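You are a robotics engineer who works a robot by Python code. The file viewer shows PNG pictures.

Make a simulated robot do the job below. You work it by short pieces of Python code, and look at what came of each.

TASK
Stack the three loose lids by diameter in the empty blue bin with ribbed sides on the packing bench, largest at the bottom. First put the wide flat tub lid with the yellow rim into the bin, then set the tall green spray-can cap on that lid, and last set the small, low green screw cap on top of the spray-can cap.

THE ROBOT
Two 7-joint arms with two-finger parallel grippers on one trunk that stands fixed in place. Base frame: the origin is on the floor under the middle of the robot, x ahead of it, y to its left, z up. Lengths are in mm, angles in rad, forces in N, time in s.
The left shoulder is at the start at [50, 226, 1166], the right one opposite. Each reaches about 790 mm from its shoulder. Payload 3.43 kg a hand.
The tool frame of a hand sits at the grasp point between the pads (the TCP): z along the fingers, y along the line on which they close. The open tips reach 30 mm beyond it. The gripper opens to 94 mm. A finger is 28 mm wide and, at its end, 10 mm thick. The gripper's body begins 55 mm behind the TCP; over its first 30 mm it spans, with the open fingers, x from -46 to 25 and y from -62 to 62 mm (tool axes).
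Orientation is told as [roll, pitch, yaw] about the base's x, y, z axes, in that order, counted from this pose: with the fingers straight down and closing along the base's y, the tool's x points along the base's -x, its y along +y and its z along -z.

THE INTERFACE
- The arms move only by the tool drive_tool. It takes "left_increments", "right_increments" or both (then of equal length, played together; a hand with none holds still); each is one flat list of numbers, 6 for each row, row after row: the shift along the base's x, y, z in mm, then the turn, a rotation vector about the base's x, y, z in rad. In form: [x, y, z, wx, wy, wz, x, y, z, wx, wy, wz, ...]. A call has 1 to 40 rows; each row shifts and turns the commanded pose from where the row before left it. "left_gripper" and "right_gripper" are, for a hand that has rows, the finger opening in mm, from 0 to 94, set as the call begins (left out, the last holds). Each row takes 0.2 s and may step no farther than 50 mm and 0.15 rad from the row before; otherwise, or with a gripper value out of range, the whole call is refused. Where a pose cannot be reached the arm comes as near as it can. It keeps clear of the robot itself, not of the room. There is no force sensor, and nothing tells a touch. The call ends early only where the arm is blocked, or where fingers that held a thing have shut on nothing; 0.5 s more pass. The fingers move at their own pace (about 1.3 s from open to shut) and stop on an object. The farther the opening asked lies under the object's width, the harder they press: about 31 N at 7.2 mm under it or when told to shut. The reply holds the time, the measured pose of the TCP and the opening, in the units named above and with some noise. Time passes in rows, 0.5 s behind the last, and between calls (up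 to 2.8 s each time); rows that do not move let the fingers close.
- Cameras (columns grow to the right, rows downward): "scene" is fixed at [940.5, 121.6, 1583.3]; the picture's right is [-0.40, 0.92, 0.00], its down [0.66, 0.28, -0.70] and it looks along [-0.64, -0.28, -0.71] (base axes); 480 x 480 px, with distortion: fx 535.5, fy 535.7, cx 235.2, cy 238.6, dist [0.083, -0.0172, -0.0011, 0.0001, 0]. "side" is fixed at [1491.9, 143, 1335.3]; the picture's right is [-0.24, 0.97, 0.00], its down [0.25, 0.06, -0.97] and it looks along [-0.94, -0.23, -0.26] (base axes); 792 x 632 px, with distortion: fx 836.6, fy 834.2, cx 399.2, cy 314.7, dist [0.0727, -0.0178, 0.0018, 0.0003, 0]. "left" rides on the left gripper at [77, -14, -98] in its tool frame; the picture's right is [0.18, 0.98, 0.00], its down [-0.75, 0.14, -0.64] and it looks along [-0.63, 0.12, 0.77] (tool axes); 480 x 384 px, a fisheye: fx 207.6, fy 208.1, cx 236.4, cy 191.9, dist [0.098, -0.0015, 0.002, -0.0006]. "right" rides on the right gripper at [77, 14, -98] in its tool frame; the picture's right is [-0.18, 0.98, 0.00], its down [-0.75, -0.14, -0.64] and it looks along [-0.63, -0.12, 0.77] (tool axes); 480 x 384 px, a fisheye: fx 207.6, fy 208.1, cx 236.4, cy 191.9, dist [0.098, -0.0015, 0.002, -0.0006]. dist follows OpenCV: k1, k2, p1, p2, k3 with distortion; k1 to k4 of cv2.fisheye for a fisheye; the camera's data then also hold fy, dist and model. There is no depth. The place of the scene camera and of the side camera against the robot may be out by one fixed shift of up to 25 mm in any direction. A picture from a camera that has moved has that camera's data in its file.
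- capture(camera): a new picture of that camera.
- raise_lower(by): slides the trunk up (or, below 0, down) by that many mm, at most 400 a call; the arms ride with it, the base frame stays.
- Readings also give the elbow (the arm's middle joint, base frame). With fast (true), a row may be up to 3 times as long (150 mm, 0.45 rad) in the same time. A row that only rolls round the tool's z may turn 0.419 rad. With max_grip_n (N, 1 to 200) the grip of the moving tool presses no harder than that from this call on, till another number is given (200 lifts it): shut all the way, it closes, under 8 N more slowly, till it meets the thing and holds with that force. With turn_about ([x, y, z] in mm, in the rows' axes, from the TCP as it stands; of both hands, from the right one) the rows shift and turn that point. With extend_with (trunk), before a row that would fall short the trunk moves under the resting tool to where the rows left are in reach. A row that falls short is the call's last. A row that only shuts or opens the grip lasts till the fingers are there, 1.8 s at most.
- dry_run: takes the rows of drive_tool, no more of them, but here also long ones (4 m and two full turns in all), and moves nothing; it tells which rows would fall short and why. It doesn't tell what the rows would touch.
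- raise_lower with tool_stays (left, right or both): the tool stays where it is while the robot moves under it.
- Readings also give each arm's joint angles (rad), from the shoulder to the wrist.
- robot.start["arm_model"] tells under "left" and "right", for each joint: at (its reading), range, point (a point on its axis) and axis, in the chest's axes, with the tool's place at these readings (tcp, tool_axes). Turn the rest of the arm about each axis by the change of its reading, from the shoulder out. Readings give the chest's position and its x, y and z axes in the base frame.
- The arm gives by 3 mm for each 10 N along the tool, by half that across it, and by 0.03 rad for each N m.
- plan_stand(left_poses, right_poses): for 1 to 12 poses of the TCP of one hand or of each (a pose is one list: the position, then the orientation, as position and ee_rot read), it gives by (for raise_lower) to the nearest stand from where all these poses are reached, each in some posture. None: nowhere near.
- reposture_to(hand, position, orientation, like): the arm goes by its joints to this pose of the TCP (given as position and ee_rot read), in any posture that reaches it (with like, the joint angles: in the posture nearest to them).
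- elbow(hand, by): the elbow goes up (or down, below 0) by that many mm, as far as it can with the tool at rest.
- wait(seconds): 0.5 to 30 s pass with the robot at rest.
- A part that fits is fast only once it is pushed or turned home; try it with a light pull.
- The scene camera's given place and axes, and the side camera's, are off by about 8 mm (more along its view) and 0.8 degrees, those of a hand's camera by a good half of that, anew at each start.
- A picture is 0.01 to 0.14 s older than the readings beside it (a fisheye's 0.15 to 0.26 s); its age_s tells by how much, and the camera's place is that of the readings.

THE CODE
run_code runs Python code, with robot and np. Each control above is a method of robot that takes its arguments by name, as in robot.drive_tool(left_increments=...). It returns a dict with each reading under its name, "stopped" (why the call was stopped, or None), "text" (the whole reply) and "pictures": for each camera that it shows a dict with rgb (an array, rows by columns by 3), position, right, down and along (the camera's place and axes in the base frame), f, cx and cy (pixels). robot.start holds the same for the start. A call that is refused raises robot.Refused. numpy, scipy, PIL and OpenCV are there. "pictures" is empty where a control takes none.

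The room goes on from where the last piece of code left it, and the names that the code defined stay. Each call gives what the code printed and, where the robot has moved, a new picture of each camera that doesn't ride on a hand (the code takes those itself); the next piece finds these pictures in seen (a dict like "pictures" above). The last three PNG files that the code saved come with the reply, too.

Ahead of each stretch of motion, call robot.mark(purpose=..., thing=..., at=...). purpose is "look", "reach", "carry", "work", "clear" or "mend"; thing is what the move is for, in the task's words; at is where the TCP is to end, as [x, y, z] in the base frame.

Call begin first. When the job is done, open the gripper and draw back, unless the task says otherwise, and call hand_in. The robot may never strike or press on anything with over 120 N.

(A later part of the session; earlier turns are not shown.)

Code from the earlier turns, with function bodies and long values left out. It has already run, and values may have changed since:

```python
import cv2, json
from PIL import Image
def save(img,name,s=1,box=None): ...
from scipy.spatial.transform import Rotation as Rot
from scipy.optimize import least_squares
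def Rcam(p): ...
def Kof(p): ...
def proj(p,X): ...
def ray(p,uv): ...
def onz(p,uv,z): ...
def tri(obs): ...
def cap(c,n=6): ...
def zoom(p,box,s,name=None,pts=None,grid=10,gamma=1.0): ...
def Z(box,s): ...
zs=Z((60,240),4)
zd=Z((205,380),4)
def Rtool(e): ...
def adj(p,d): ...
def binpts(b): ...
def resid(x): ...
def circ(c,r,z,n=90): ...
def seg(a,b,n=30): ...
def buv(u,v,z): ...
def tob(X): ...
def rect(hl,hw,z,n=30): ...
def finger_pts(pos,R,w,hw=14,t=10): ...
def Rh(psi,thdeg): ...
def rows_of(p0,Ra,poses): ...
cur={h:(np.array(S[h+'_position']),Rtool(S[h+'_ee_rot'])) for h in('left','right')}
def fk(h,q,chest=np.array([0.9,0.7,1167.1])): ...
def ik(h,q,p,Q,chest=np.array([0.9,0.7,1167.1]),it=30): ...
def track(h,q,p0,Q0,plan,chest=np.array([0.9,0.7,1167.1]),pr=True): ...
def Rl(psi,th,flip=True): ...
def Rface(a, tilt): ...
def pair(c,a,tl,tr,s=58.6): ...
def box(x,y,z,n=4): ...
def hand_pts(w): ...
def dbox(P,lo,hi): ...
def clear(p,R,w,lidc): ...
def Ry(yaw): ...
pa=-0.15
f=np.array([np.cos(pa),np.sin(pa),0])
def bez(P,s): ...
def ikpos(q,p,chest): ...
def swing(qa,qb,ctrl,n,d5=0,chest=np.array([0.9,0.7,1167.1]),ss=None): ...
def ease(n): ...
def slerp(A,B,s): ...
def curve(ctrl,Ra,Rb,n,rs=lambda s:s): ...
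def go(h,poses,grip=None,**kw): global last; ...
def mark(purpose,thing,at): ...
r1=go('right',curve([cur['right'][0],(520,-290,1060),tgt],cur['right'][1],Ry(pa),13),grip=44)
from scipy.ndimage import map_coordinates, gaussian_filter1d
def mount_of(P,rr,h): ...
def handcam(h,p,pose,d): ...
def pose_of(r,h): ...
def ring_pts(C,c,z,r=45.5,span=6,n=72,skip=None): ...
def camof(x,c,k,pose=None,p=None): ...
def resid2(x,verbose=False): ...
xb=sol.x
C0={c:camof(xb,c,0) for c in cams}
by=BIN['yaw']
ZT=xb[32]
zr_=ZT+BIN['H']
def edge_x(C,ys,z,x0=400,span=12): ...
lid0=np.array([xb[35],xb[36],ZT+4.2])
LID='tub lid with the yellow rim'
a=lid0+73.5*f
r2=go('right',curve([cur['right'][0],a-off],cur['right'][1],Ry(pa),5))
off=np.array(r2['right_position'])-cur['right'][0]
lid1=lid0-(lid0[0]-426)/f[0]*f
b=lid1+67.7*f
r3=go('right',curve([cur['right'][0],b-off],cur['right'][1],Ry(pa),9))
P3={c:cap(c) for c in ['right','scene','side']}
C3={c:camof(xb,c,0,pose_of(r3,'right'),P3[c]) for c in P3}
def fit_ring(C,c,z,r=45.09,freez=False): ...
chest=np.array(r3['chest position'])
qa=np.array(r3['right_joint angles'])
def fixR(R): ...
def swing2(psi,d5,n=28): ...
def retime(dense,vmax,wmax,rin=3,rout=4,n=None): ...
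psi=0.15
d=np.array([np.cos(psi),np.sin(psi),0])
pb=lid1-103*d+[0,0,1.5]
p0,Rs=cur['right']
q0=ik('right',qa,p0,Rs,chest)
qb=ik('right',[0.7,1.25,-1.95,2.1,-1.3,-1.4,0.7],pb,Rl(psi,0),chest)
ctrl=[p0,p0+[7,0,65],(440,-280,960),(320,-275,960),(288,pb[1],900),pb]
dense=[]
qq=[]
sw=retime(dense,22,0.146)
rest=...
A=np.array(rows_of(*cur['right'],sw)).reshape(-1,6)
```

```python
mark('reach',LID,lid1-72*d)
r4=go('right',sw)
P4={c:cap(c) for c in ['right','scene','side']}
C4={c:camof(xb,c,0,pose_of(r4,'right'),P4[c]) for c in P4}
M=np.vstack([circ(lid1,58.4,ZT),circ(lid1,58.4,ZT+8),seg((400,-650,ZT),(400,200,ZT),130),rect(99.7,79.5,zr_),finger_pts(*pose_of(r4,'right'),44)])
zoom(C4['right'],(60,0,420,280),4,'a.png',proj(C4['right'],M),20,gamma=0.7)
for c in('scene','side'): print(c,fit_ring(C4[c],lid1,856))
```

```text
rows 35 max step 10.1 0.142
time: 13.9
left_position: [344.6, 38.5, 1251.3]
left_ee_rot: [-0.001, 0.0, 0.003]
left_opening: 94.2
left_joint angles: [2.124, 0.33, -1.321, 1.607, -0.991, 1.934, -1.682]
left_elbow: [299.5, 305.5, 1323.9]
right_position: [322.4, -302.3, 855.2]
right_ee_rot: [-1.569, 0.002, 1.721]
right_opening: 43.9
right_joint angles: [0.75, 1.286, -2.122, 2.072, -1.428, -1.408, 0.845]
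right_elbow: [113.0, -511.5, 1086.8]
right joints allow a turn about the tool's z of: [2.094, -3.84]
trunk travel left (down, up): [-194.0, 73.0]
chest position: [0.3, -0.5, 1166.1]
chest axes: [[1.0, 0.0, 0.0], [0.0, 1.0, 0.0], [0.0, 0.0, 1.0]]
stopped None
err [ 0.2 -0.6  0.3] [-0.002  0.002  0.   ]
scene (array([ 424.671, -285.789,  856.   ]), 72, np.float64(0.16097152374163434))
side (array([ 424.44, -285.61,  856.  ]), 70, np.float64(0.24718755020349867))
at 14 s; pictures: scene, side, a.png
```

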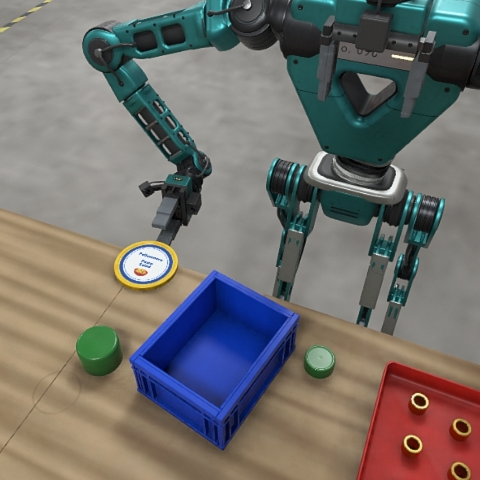

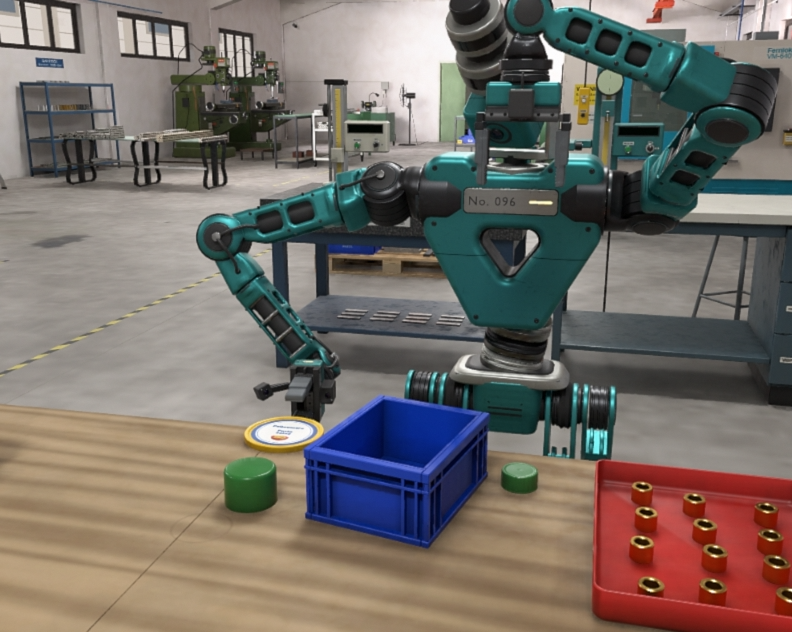

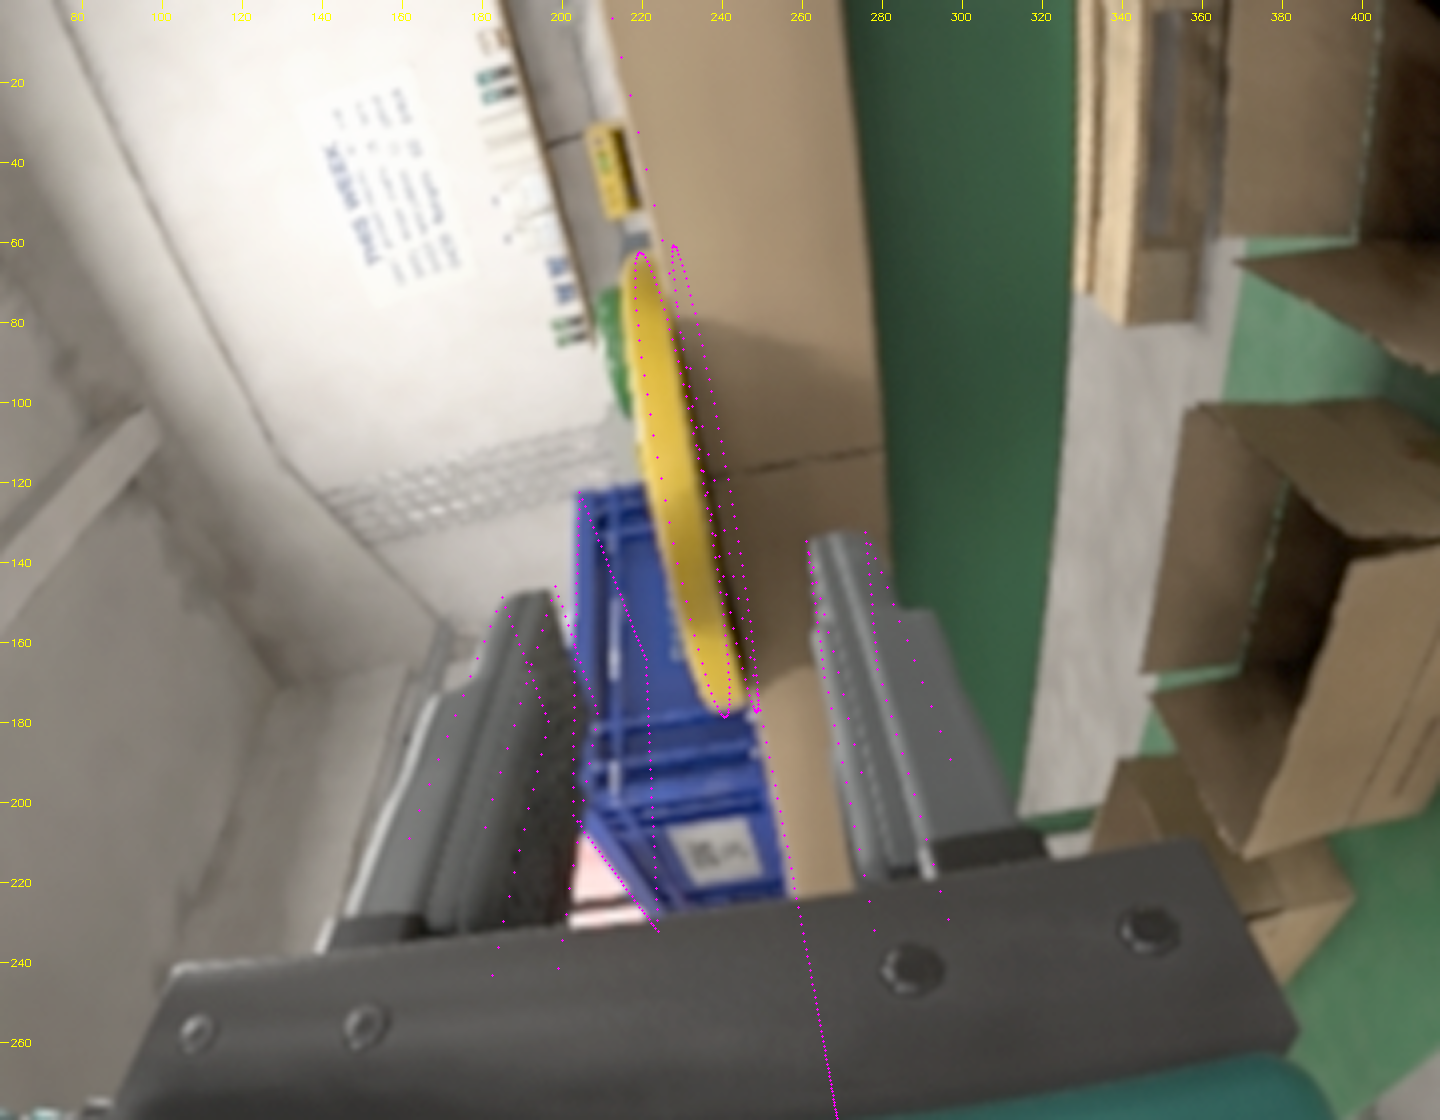

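```python
C=C4['right']; img=C['rgb'].astype(float)
ang=np.radians(np.linspace(140,285,146*4)); zs_=np.linspace(868,840,28*10+1)
U=np.array([proj(C,np.c_[lid1[0]+58.4*np.cos(ang),lid1[1]+58.4*np.sin(ang),np.full(len(ang),z)]) for z in zs_])
un=np.stack([map_coordinates(img[:,:,k],[U[:,:,1],U[:,:,0]],order=3) for k in range(3)],2).clip(0,255)
for j in range(40,len(ang),60):
    y=un[:,j,0]-un[:,j,2]; g=gaussian_filter1d(y,3,order=1); print(np.degrees(ang[j]).round(),zs_[g.argmax()].round(1),zs_[g.argmin()].round(1))
zoom(C,(180,50,290,190),8,'a.png',None,10,gamma=0.7)
```

```text
150.0 859.1 851.8
165.0 859.4 850.5
180.0 859.5 850.0
195.0 859.6 850.4
210.0 860.0 850.6
225.0 859.5 850.8
239.0 859.9 851.0
254.0 860.0 852.0
269.0 859.7 853.1
284.0 860.1 863.4
at 14 s; pictures: a.png
```

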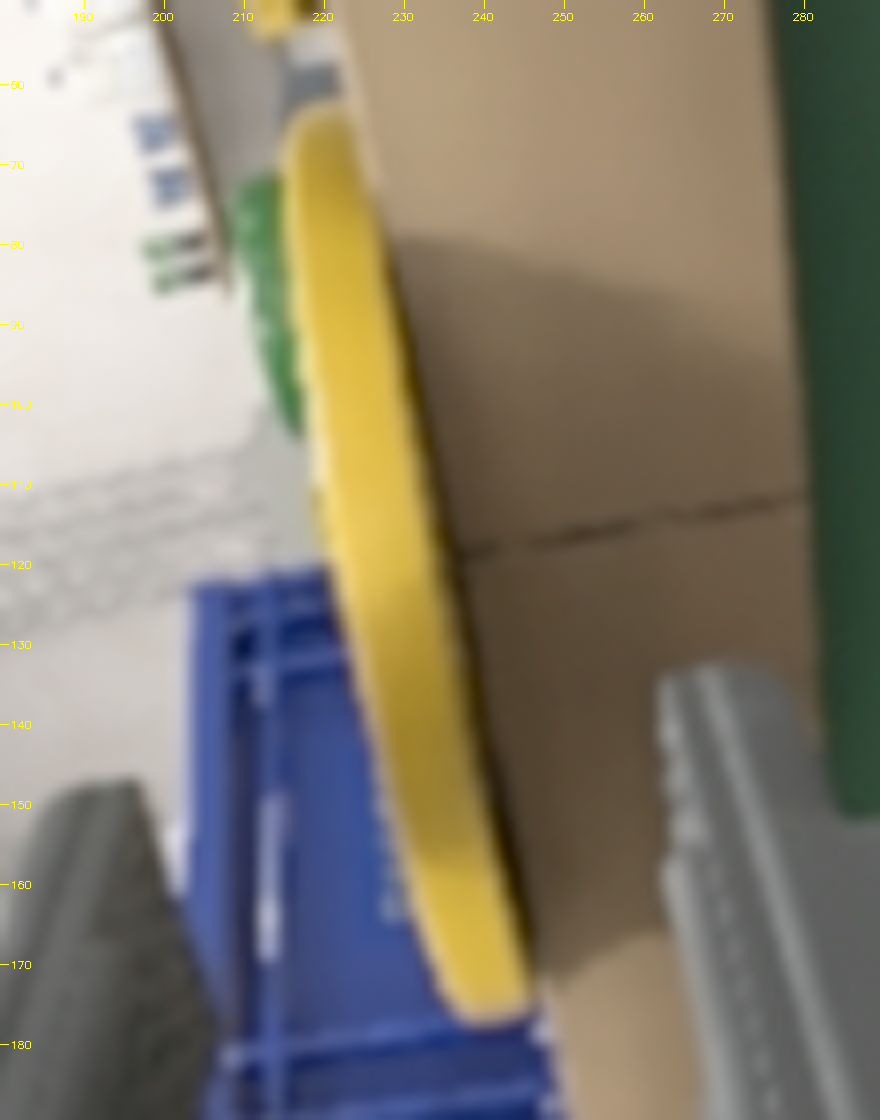

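```python
lid1=np.array([424.2,-286.0,855.2])
off=np.array(r4['right_position'])-cur['right'][0]
g=lid1-70.6*d
r5=go('right',curve([cur['right'][0],g-off],cur['right'][1],Rl(psi,0),4))
assert r5['stopped'] is None and np.linalg.norm(np.array(r5['right_position'])-g)<2.5
r6=go('right',[cur['right']],grip=0,max_grip_n=20)
P6={c:cap(c) for c in ['right','scene','side']}
C6={c:camof(xb,c,0,pose_of(r6,'right'),P6[c]) for c in P6}
for c in('scene','side'): print(c,fit_ring(C6[c],lid1,856))
M=np.vstack([circ(lid1,58.4,850.5),circ(lid1,58.4,859.5)])
zoom(C6['right'],(120,20,340,250),4,'a.png',proj(C6['right'],M),20,gamma=0.7)
zoom(C6['scene'],(100,170,220,300),7,'b.png',proj(C6['scene'],finger_pts(*pose_of(r6,'right'),9)),20,gamma=0.7)
```

```text
rows 4 max step 11.2 0.0
time: 14.9
left_position: [344.6, 38.5, 1251.3]
left_ee_rot: [-0.001, 0.0, 0.003]
left_opening: 94.2
left_joint angles: [2.124, 0.33, -1.321, 1.607, -0.991, 1.934, -1.682]
left_elbow: [299.5, 305.5, 1323.9]
right_position: [353.9, -296.2, 854.1]
right_ee_rot: [-1.569, 0.004, 1.721]
right_opening: 43.9
right_joint angles: [0.791, 1.251, -2.072, 2.042, -1.36, -1.342, 0.838]
right_elbow: [120.3, -508.2, 1080.7]
right joints allow a turn about the tool's z of: [2.094, -3.84]
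trunk travel left (down, up): [-194.0, 73.0]
chest position: [0.3, -0.5, 1166.1]
chest axes: [[1.0, 0.0, 0.0], [0.0, 1.0, 0.0], [0.0, 0.0, 1.0]]
stopped None
err [-0.2 -0.3 -0.8] [-0.004  0.001  0.   ]
rows 1 max step 0.0 0.0
time: 16.7
left_position: [344.4, 38.6, 1251.4]
left_ee_rot: [-0.001, 0.0, 0.003]
left_opening: 94.2
left_joint angles: [2.124, 0.33, -1.321, 1.607, -0.991, 1.934, -1.682]
left_elbow: [299.5, 305.5, 1323.9]
right_position: [354.0, -296.2, 854.1]
right_ee_rot: [-1.571, 0.004, 1.719]
right_opening: 8.6
right_joint angles: [0.789, 1.248, -2.07, 2.039, -1.361, -1.347, 0.838]
right_elbow: [124.0, -507.5, 1081.6]
right joints allow a turn about the tool's z of: [2.094, -3.84]
trunk travel left (down, up): [-194.0, 73.0]
chest position: [0.2, -0.4, 1166.1]
chest axes: [[1.0, 0.0, 0.0002], [0.0, 1.0, -0.0001], [-0.0002, 0.0001, 1.0]]
stopped None
err [-0.1 -0.3 -0.8] [-0.004 -0.001 -0.002]
scene (array([ 424.846, -285.826,  856.   ]), 64, np.float64(0.15902317898774398))
side (array([ 424.552, -285.64 ,  856.   ]), 64, np.float64(0.15590496806038256))
at 17 s; pictures: scene, side, a.png, b.png
```

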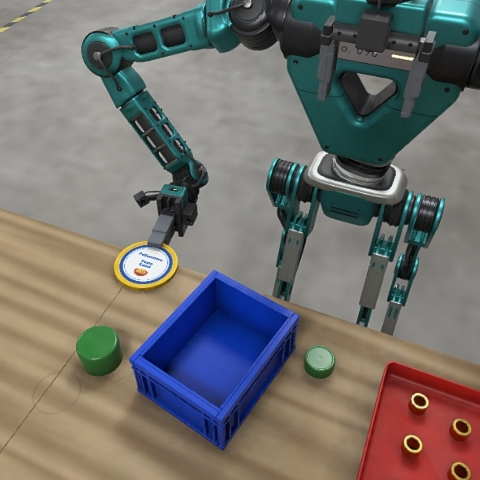

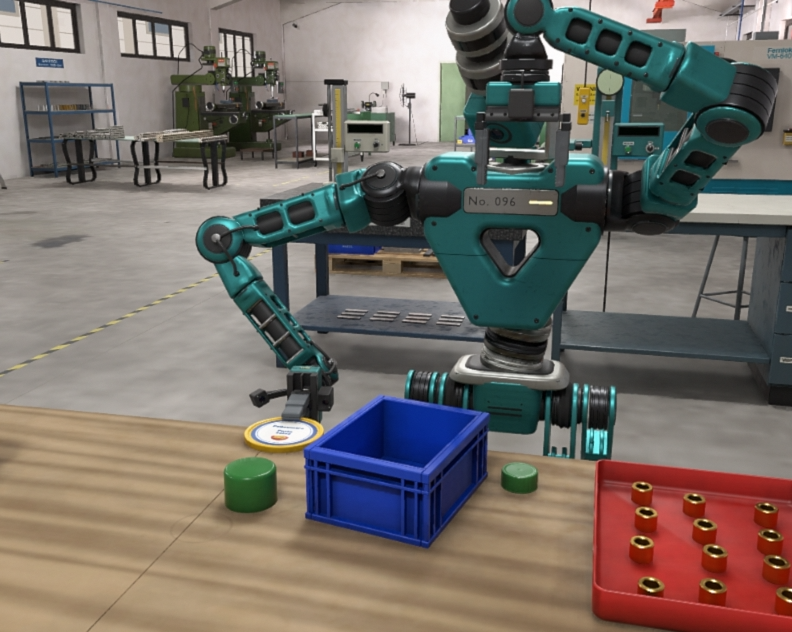

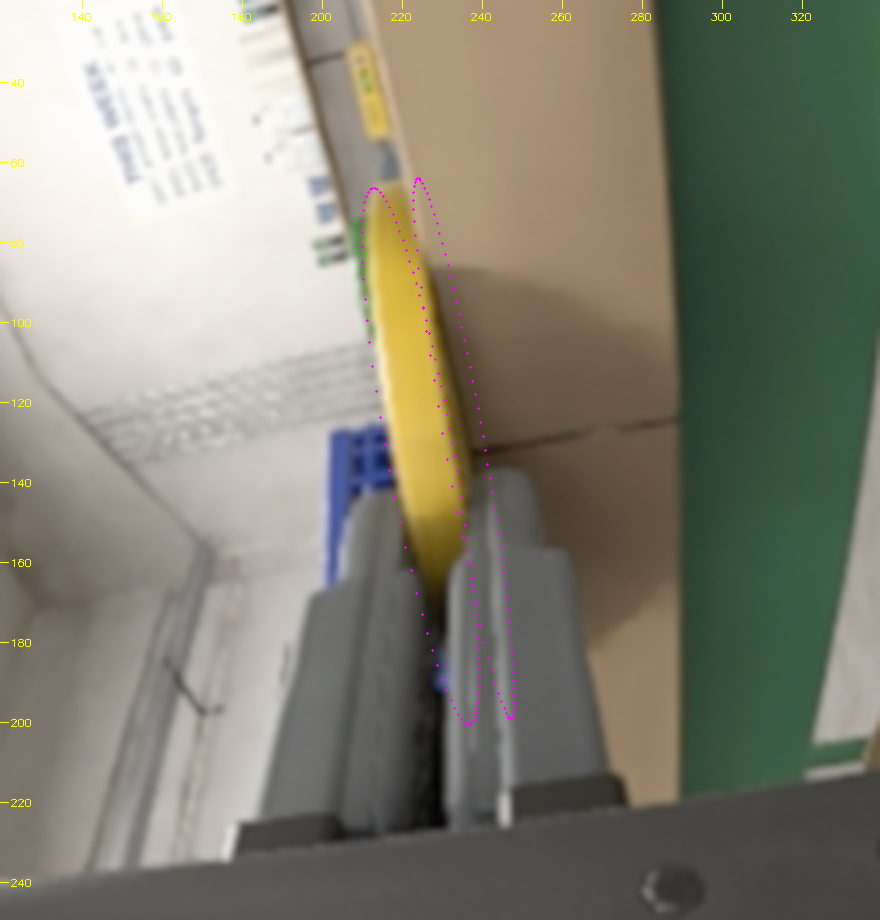

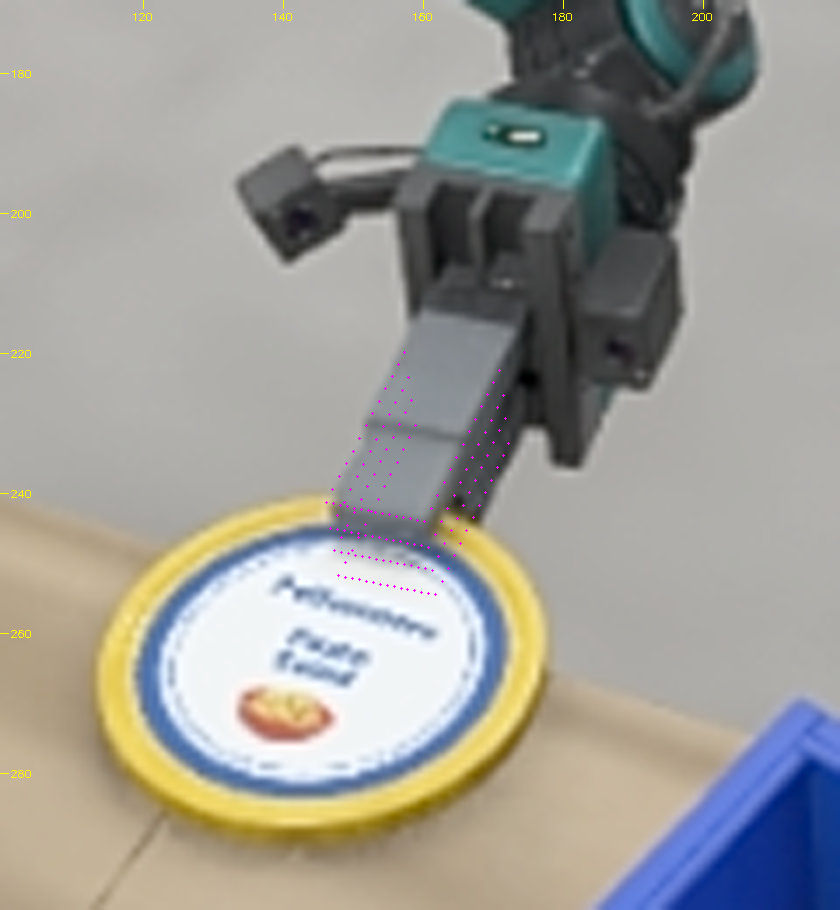

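```python
print('inner',tob(onz(C0['scene'],[zs(622,153),zs(911,311),zs(641,673),zs(329,463)],zr_)))
for z in(851,853,855): print(z,tob(onz(C0['scene'],[zs(629,277),zs(421,516)],z)).ravel(),tob(onz(C0['side'],[zd(714,307)],z)))
SP=xb[44:46].copy(); SM=xb[41:43].copy()
aa=np.linspace(0,2*np.pi,72,endpoint=False)
LT=np.vstack([np.c_[r*np.cos(aa),np.full(72,y),71+r*np.sin(aa)] for y in(-4.3,4.3) for r in(58.4,40,20)])
ZF=ZT+5
def dbin(P):
    B=tob(P); hl,hw=86.5,67
    return min(dbox(B,(-100,-80,ZT),(-hl,80,zr_)),dbox(B,(hl,-80,ZT),(100,80,zr_)),dbox(B,(-100,-80,ZT),(100,-hw,zr_)),dbox(B,(-100,hw,ZT),(100,80,zr_)))
def dcyl(P,c,r,z0,z1): return np.hypot(np.maximum(np.linalg.norm(P[:,:2]-c,axis=1)-r,0),np.maximum(np.maximum(z0-P[:,2],P[:,2]-z1),0)).min()
p0,Rs=cur['right']; E0=p0+129.4*Rs[:,2]; TH=55
E1=buv(70,0,950)
ctrl=[E0,E0+[10,0,55],(590,-285,985),(630,-170,1005),E1+[0,0,45],E1]
dense=[]
for s in np.linspace(0,1,150):
    w=3*s*s-2*s**3; R=Rl(psi+(by-psi)*w,TH*w); dense.append((bez(ctrl,s)-129.4*R[:,2],R))
cy=retime(dense,28,0.1,4,5); print(len(cy))
qq=track('right',r6['right_joint angles'],p0,Rs,cy,chest,pr=False)
for (p,R),q in zip(cy,qq):
    L=LT@R.T+p; H=hand_pts(9)@R.T+p
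    print(p.round(),q.round(2),round(dbin(L)),round(dcyl(L,SP,33,ZT,891)),round(dbin(H)),round(clear(p,R,9,lid1)[0]))
print(robot.dry_run(right_increments=rows_of(*cur['right'],cy+[(buv(5,0,962),Rl(by,55)),(buv(0,0,900),Rl(by,77))]))['text'])
```

```text
inner [[-86.24  -67.322 938.162]
 [-86.401  66.764 938.162]
 [ 86.373  68.677 938.162]
 [ 85.919 -67.527 938.162]]
851 [-89.45  -69.449 851.     49.119 -67.83  851.   ] [[-90.956 -70.105 851.   ]]
853 [-88.288 -68.516 853.     49.909 -66.901 853.   ] [[-87.048 -68.166 853.   ]]
855 [-87.125 -67.583 855.     50.698 -65.973 855.   ] [[-83.14  -66.226 855.   ]]
21
[ 355. -296.  858.] [ 0.8   1.27 -2.07  2.06 -1.36 -1.33  0.83] 97 105 161 12
[ 358. -296.  868.] [ 0.82  1.29 -2.06  2.1  -1.34 -1.3   0.82] 96 102 160 10
[ 365. -295.  884.] [ 0.86  1.33 -2.04  2.16 -1.3  -1.25  0.78] 94 95 156 18
[ 376. -292.  904.] [ 0.91  1.38 -2.01  2.23 -1.2  -1.18  0.71] 90 85 150 37
[ 390. -286.  927.] [ 0.98  1.41 -1.96  2.31 -1.04 -1.11  0.6 ] 83 73 140 55
[ 404. -278.  948.] [ 1.05  1.41 -1.91  2.38 -0.83 -1.06  0.47] 73 65 130 76
[ 418. -268.  967.] [ 1.14  1.39 -1.86  2.43 -0.59 -1.06  0.32] 63 62 119 91
[ 432. -256.  985.] [ 1.22  1.34 -1.81  2.45 -0.35 -1.09  0.19] 53 63 108 108
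[ 446. -242. 1002.] [ 1.31  1.27 -1.75  2.45 -0.11 -1.16  0.09] 47 68 99 126
[ 460. -228. 1018.] [ 1.39  1.18 -1.7   2.43  0.11 -1.24  0.01] 43 74 92 142
[ 474. -212. 1032.] [ 1.46  1.08 -1.65  2.38  0.29 -1.32 -0.03] 42 81 88 155
[ 488. -195. 1045.] [ 1.52  0.98 -1.61  2.31  0.46 -1.38 -0.06] 43 87 87 166
[ 501. -177. 1056.] [ 1.57  0.88 -1.57  2.22  0.6  -1.44 -0.09] 43 93 91 176
[ 514. -158. 1066.] [ 1.6   0.78 -1.54  2.12  0.72 -1.49 -0.11] 44 100 98 185
[ 527. -138. 1073.] [ 1.63  0.68 -1.51  2.01  0.82 -1.53 -0.13] 45 107 104 192
[ 539. -118. 1078.] [ 1.65  0.58 -1.49  1.88  0.91 -1.56 -0.15] 46 115 109 196
[ 550.  -99. 1079.] [ 1.65  0.49 -1.48  1.76  0.97 -1.59 -0.16] 43 121 112 196
[ 557.  -84. 1075.] [ 1.65  0.42 -1.47  1.66  1.01 -1.59 -0.18] 36 125 112 191
[ 562.  -76. 1066.] [ 1.64  0.39 -1.47  1.61  1.02 -1.59 -0.18] 28 123 108 183
[ 563.  -74. 1059.] [ 1.62  0.38 -1.48  1.6   1.02 -1.58 -0.17] 21 120 102 175
[ 563.  -74. 1056.] [ 1.62  0.38 -1.48  1.6   1.02 -1.58 -0.17] 19 118 100 172
every row is in reach
at 17 s; pictures: scene, side
```

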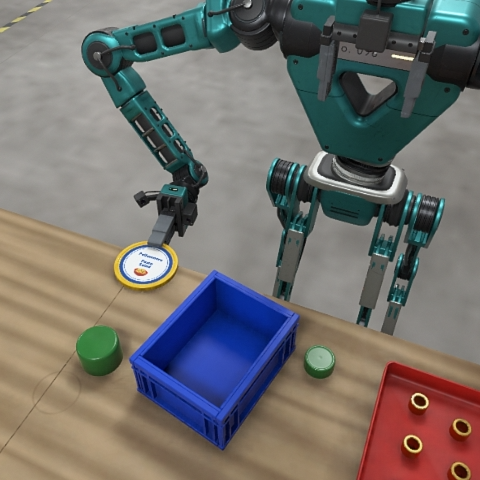

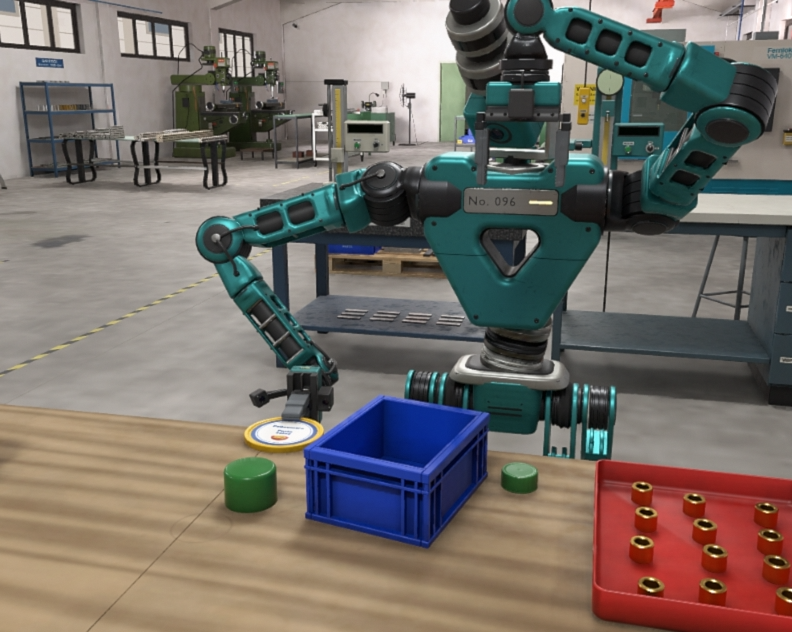

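```python
E1=buv(72,0,945)
ctrl=[E0,E0+[6,0,55],(590,-285,978),(630,-170,995),E1+[0,0,42],E1]
dense=[]
for s in np.linspace(0,1,150):
    w=3*s*s-2*s**3; R=Rl(psi+(by-psi)*w,TH*w); dense.append((bez(ctrl,s)-129.4*R[:,2],R))
cy=retime(dense,27,0.1,4,5)
t=robot.dry_run(right_increments=rows_of(*cur['right'],cy))['text']; print(t,[round(dbin(LT@R.T+p)) for p,R in cy]); assert t.startswith('every')
mark('carry',LID,buv(8,0,962))
r7=go('right',cy)
def look(r,h='right'):
    P={c:cap(c) for c in [h,'scene','side']}
    return {c:camof(xb,c,0,pose_of(r,h),P[c]) for c in P}
C7=look(r7); p,R=pose_of(r7,'right')
LE=np.vstack([np.c_[58.4*np.cos(aa),np.full(72,y),71+58.4*np.sin(aa)] for y in(-4.3,4.3)])
MB=np.vstack([rect(99.7,79.5,zr_),rect(86.3,67.3,zr_),rect(86.3,67.3,ZF)])
M=np.vstack([LE@R.T+p,MB])
zoom(C7['right'],(80,20,440,260),4,'a.png',proj(C7['right'],M),20,gamma=0.7)
zoom(C7['scene'],(100,170,330,440),4,'b.png',proj(C7['scene'],M),20,gamma=0.7)
zoom(C7['side'],(280,280,500,500),5,'c.png',proj(C7['side'],M),20,gamma=0.7)
```

```text
every row is in reach [97, 97, 95, 90, 83, 73, 62, 52, 44, 39, 37, 36, 36, 37, 38, 38, 36, 30, 23, 16, 14]
rows 21 max step 26.3 0.075
time: 21.2
left_position: [344.6, 38.6, 1251.3]
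left_ee_rot: [-0.001, 0.0, 0.003]
left_opening: 94.2
left_joint angles: [2.128, 0.33, -1.323, 1.606, -0.99, 1.934, -1.684]
left_elbow: [299.5, 305.5, 1323.9]
right_position: [565.8, -75.1, 1049.8]
right_ee_rot: [-0.617, -0.001, 1.365]
right_opening: 8.6
right_joint angles: [1.611, 0.384, -1.499, 1.604, 1.002, -1.559, -0.164]
right_elbow: [339.5, -318.3, 1179.9]
right joints allow a turn about the tool's z of: [4.189, -2.967]
trunk travel left (down, up): [-194.0, 73.0]
chest position: [0.3, -0.5, 1165.6]
chest axes: [[1.0, 0.0, 0.0], [0.0, 1.0, 0.0], [0.0, 0.0, 1.0]]
stopped None
err [ 1.2 -1.1 -1.2] [-0.    -0.006  0.002]
at 21 s; pictures: scene, side, a.png, b.png, c.png
```

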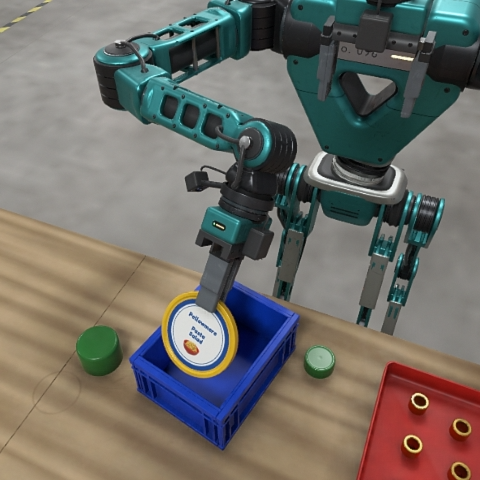

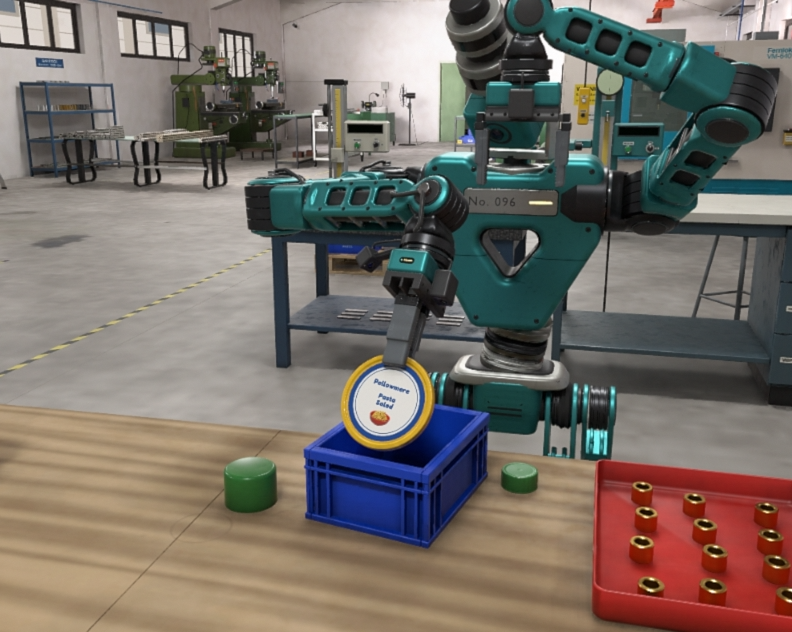

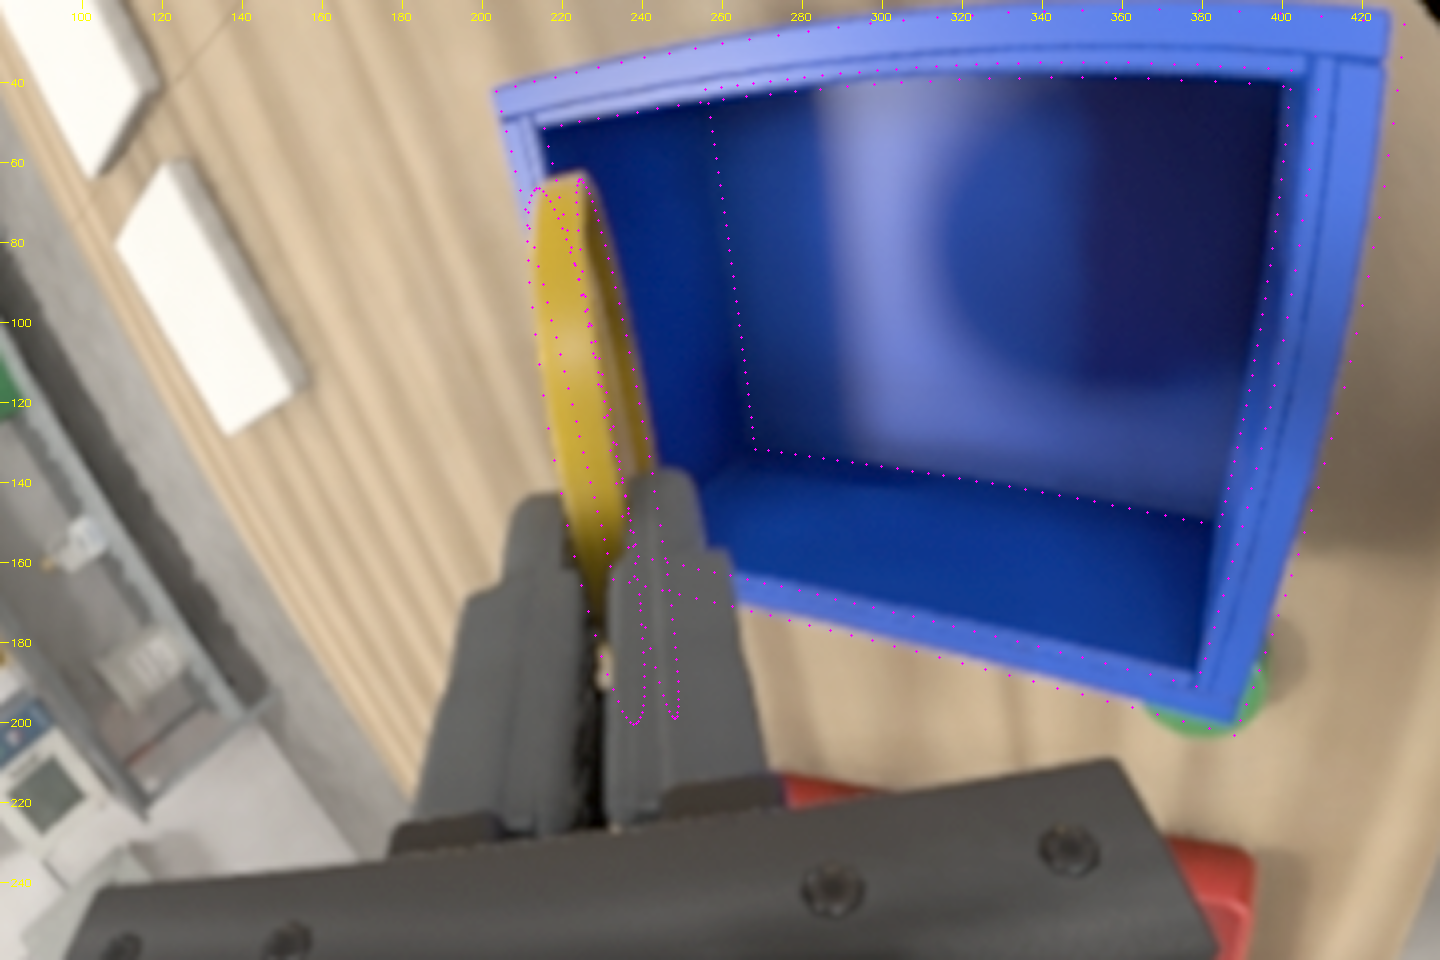

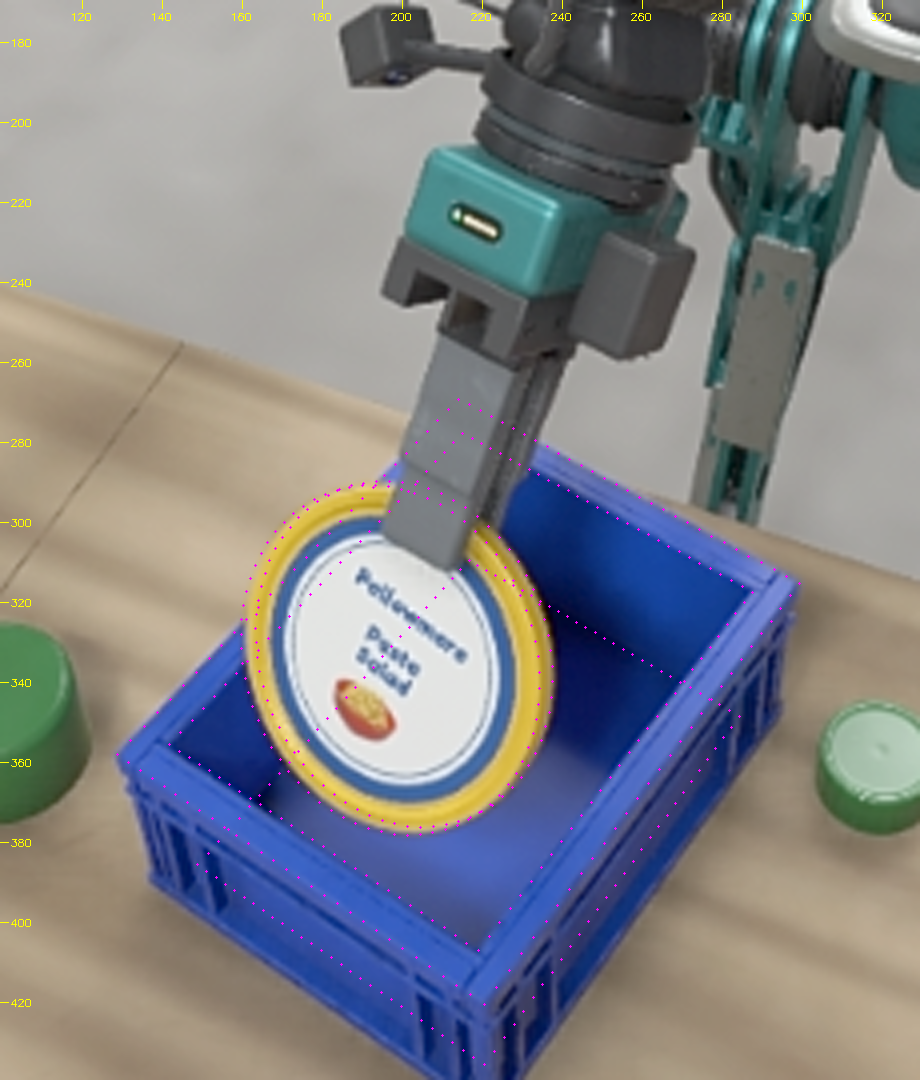

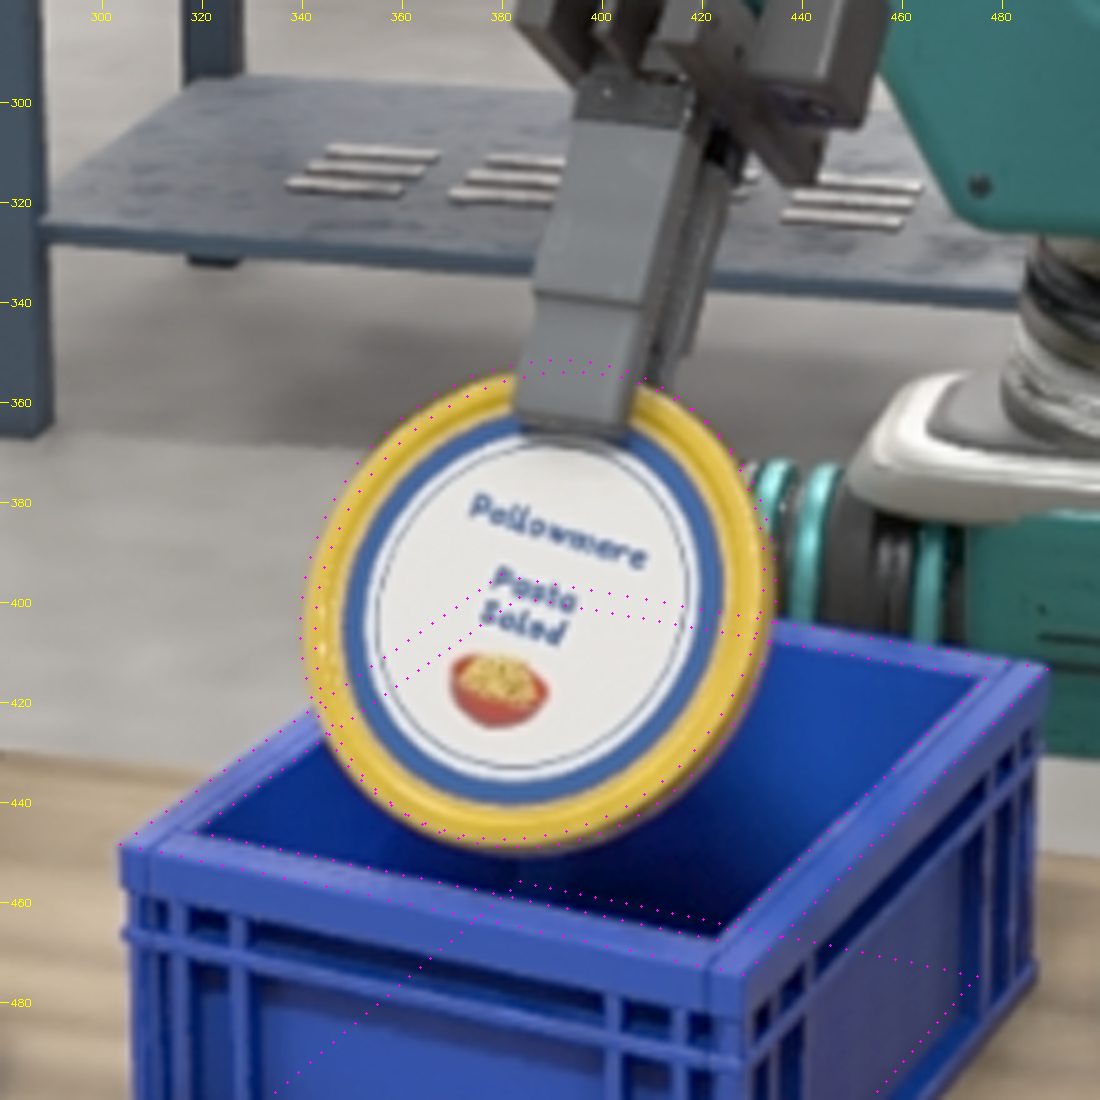

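```python
def ring3(C,c,Rm,r=45.1,span=6,n=72):
    img=C['rgb'].astype(float); out=[]
    for a in np.linspace(0,2*np.pi,n,endpoint=False):
        rr=np.linspace(r-span,r+span,61); X=c+np.outer(rr,np.cos(a)*Rm[:,0]+np.sin(a)*Rm[:,2]); uv=proj(C,X)
        if uv.min()<1: continue
        v=map_coordinates(img[:,:,0],[uv[:,1],uv[:,0]],order=3); b=map_coordinates(img[:,:,2],[uv[:,1],uv[:,0]],order=1)
        i=v.argmin(); top=min(v[:i+1].max(),v[i:].max())
        if top<110 or top-v[i]<50 or b[i]<v[i]+10: continue
        w=np.maximum((top+v[i])/2-v,0); out.append((uv*w[:,None]).sum(0)/w.sum())
    return np.array(out)
def fit3(Cs,c,Rm):
    U=[(C,ring3(C,c,Rm)) for C in Cs]; U=[u for u in U if len(u[1])>8]
    def res(x):
        n=Rm[:,1]+x[3]*Rm[:,0]+x[4]*Rm[:,2]; n/=np.linalg.norm(n); o=[]
        for C,uv in U:
            dd=ray(C,uv); t=((x[:3]-C['position'])@n)/(dd@n); o+=list(np.linalg.norm(C['position']+dd*t[:,None]-x[:3],axis=1)-45.2)
        return o+list((x[:3]-c)/5)
    s=least_squares(res,np.r_[c,0,0],loss='soft_l1',f_scale=.3); return s.x,[len(u[1]) for u in U],s.fun.std()
xx,n_,e_=fit3([C7['scene'],C7['side']],p+R@[0,-2.7,71],R); print(xx,n_,e_,R.T@(xx[:3]-p),tob(xx[:3]))
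z7=Z((80,20),4)
print('outer',tob(onz(C7['right'],[z7(491,91),z7(1391,11),z7(1235,725)],zr_)))
print('inner',tob(onz(C7['right'],[z7(541,129),z7(1283,80),z7(1196,674)],zr_)))
print('tcp',tob(p))
im=C7['right']['rgb'][30:200,200:420].astype(float); g=np.log(im.sum(2)+5); g=cv2.resize(g,None,fx=6,fy=6,interpolation=cv2.INTER_CUBIC); g=g-cv2.GaussianBlur(g,(0,0),25); g=np.clip(128+g*900,0,255).astype(np.uint8); g=np.dstack([g]*3)
for u,v in proj(C7['right'],rect(86.3,67.3,ZF,12)): cv2.circle(g,(int((u-200+.5)*6),int((v-30+.5)*6)),2,(255,0,255),-1)
Image.fromarray(g).save('a.png')
```

```text
[606.624 -84.249 990.877   0.003  -0.013] [64, 64] 0.14364144163779713 [ 0.672 -0.027 72.262] [[ 41.031  -1.317 990.877]]
outer [[101.525 -79.808 938.162]
 [-97.388 -81.39  938.162]
 [-98.891  76.096 938.162]]
inner [[ 87.352 -67.216 938.162]
 [-80.253 -68.302 938.162]
 [-85.449  63.556 938.162]]
tcp [[  -0.802   -0.805 1049.8  ]]
at 21 s; pictures: a.png
```

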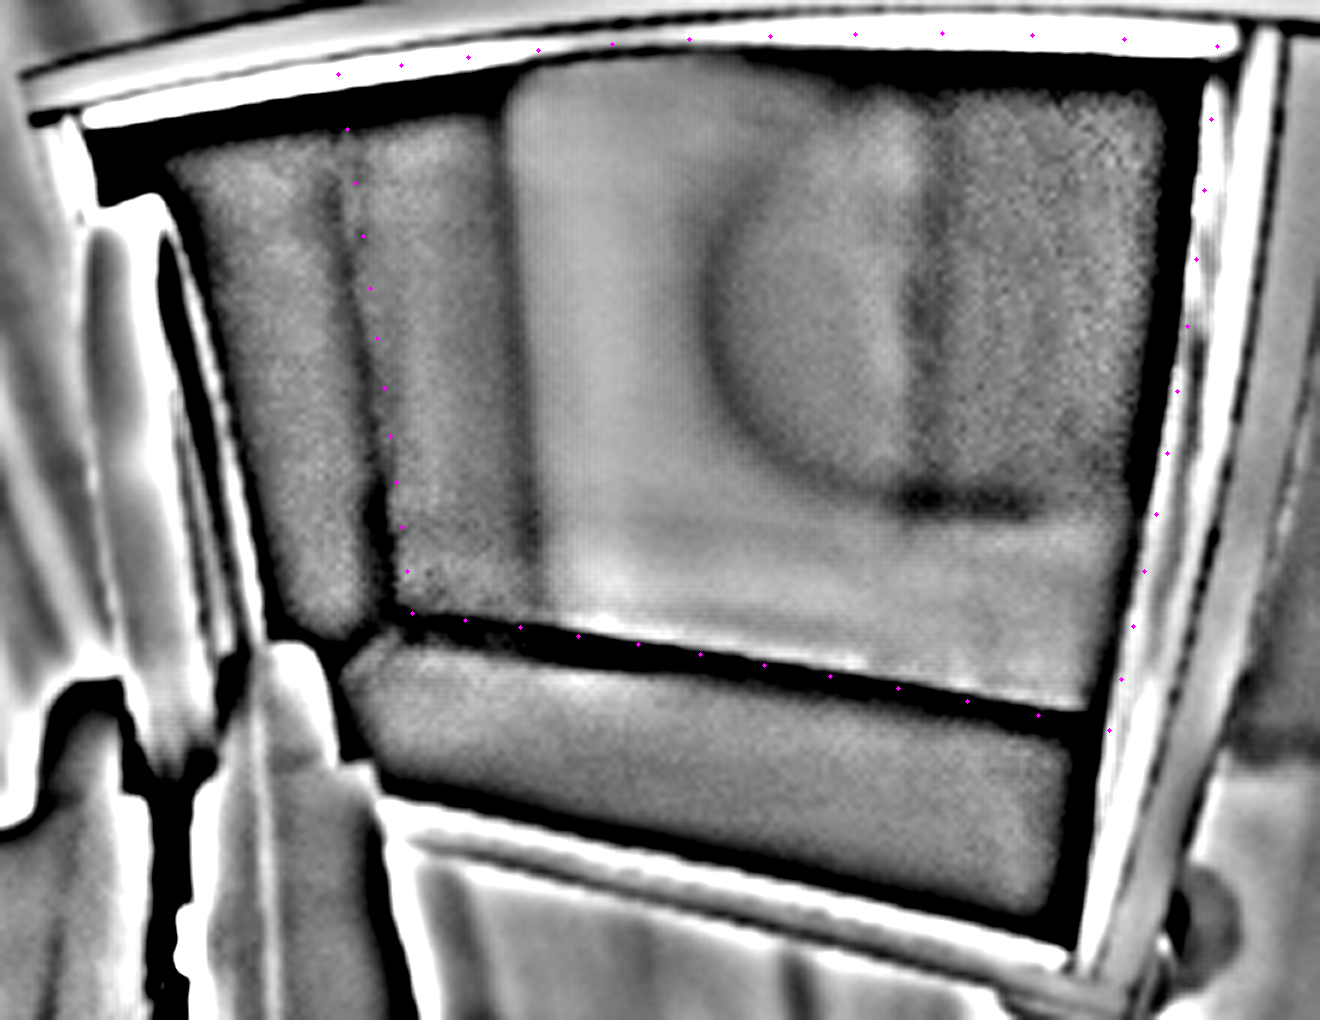

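```python
FL=855.5; UW=88.; V0=-0.7
off=np.array(r7['right_position'])-cur['right'][0]
Ri=Rl(by,TH); B=buv(78,V0,FL+1.2); tg=B-Ri@[0,4.3,129.4]
p0=cur['right'][0]
dn=curve([p0,p0+[0,0,-50],tg-off],cur['right'][1],Ri,10)
print([round(dbin(LT@R.T+p+off),1) for p,R in dn],[round(dbin(hand_pts(9)@R.T+p+off),1) for p,R in dn])
r8=go('right',dn); print(tob(np.array(r8['right_position'])),tob(tg))
C8=look(r8); p,R=pose_of(r8,'right')
xx,n_,e_=fit3([C8['scene'],C8['side']],p+R@[0,-1,72],R); print(xx,n_,e_,R.T@(xx[:3]-p),tob(xx[:3]))
M=np.vstack([LE@R.T+p,MB])
zoom(C8['right'],(120,0,480,260),4,'a.png',proj(C8['right'],M),20,gamma=0.6)
zoom(C8['scene'],(100,220,330,460),4,'b.png',proj(C8['scene'],M),20,gamma=0.7)
```

```text
[np.float64(11.1), np.float64(9.5), np.float64(9.3), np.float64(8.8), np.float64(7.9), np.float64(6.6), np.float64(5.0), np.float64(3.3), np.float64(2.0), np.float64(1.5)] [np.float64(92.5), np.float64(87.2), np.float64(79.8), np.float64(71.4), np.float64(63.5), np.float64(57.3), np.float64(53.7), np.float64(52.3), np.float64(51.6), np.float64(49.5)]
rows 10 max step 12.6 0.0
time: 23.7
left_position: [344.6, 38.7, 1251.2]
left_ee_rot: [-0.001, 0.0, 0.005]
left_opening: 94.2
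left_joint angles: [2.126, 0.33, -1.323, 1.607, -0.99, 1.934, -1.684]
left_elbow: [299.5, 305.5, 1323.9]
right_position: [571.6, -74.2, 965.3]
right_ee_rot: [-0.619, 0.001, 1.364]
right_opening: 8.6
right_joint angles: [1.48, 0.375, -1.595, 1.567, 0.873, -1.426, -0.105]
right_elbow: [340.7, -317.6, 1138.0]
right joints allow a turn about the tool's z of: [4.189, -3.142]
trunk travel left (down, up): [-194.0, 73.0]
chest position: [0.3, -0.4, 1165.9]
chest axes: [[1.0, 0.0, 0.0], [0.0, 1.0, -0.0001], [0.0, 0.0001, 1.0]]
stopped None
err [-0.9  1.4 -1.1] [-0.003 -0.008  0.001]
[[  4.686   1.274 965.3  ]] [[  7.302  -0.7   965.165]]
[614.2   -84.983 906.935  -0.003  -0.02 ] [31, 24] 0.1319312450550763 [ 1.748 -1.895 73.013] [[ 48.596  -0.469 906.935]]
at 24 s; pictures: scene, side, a.png, b.png
```

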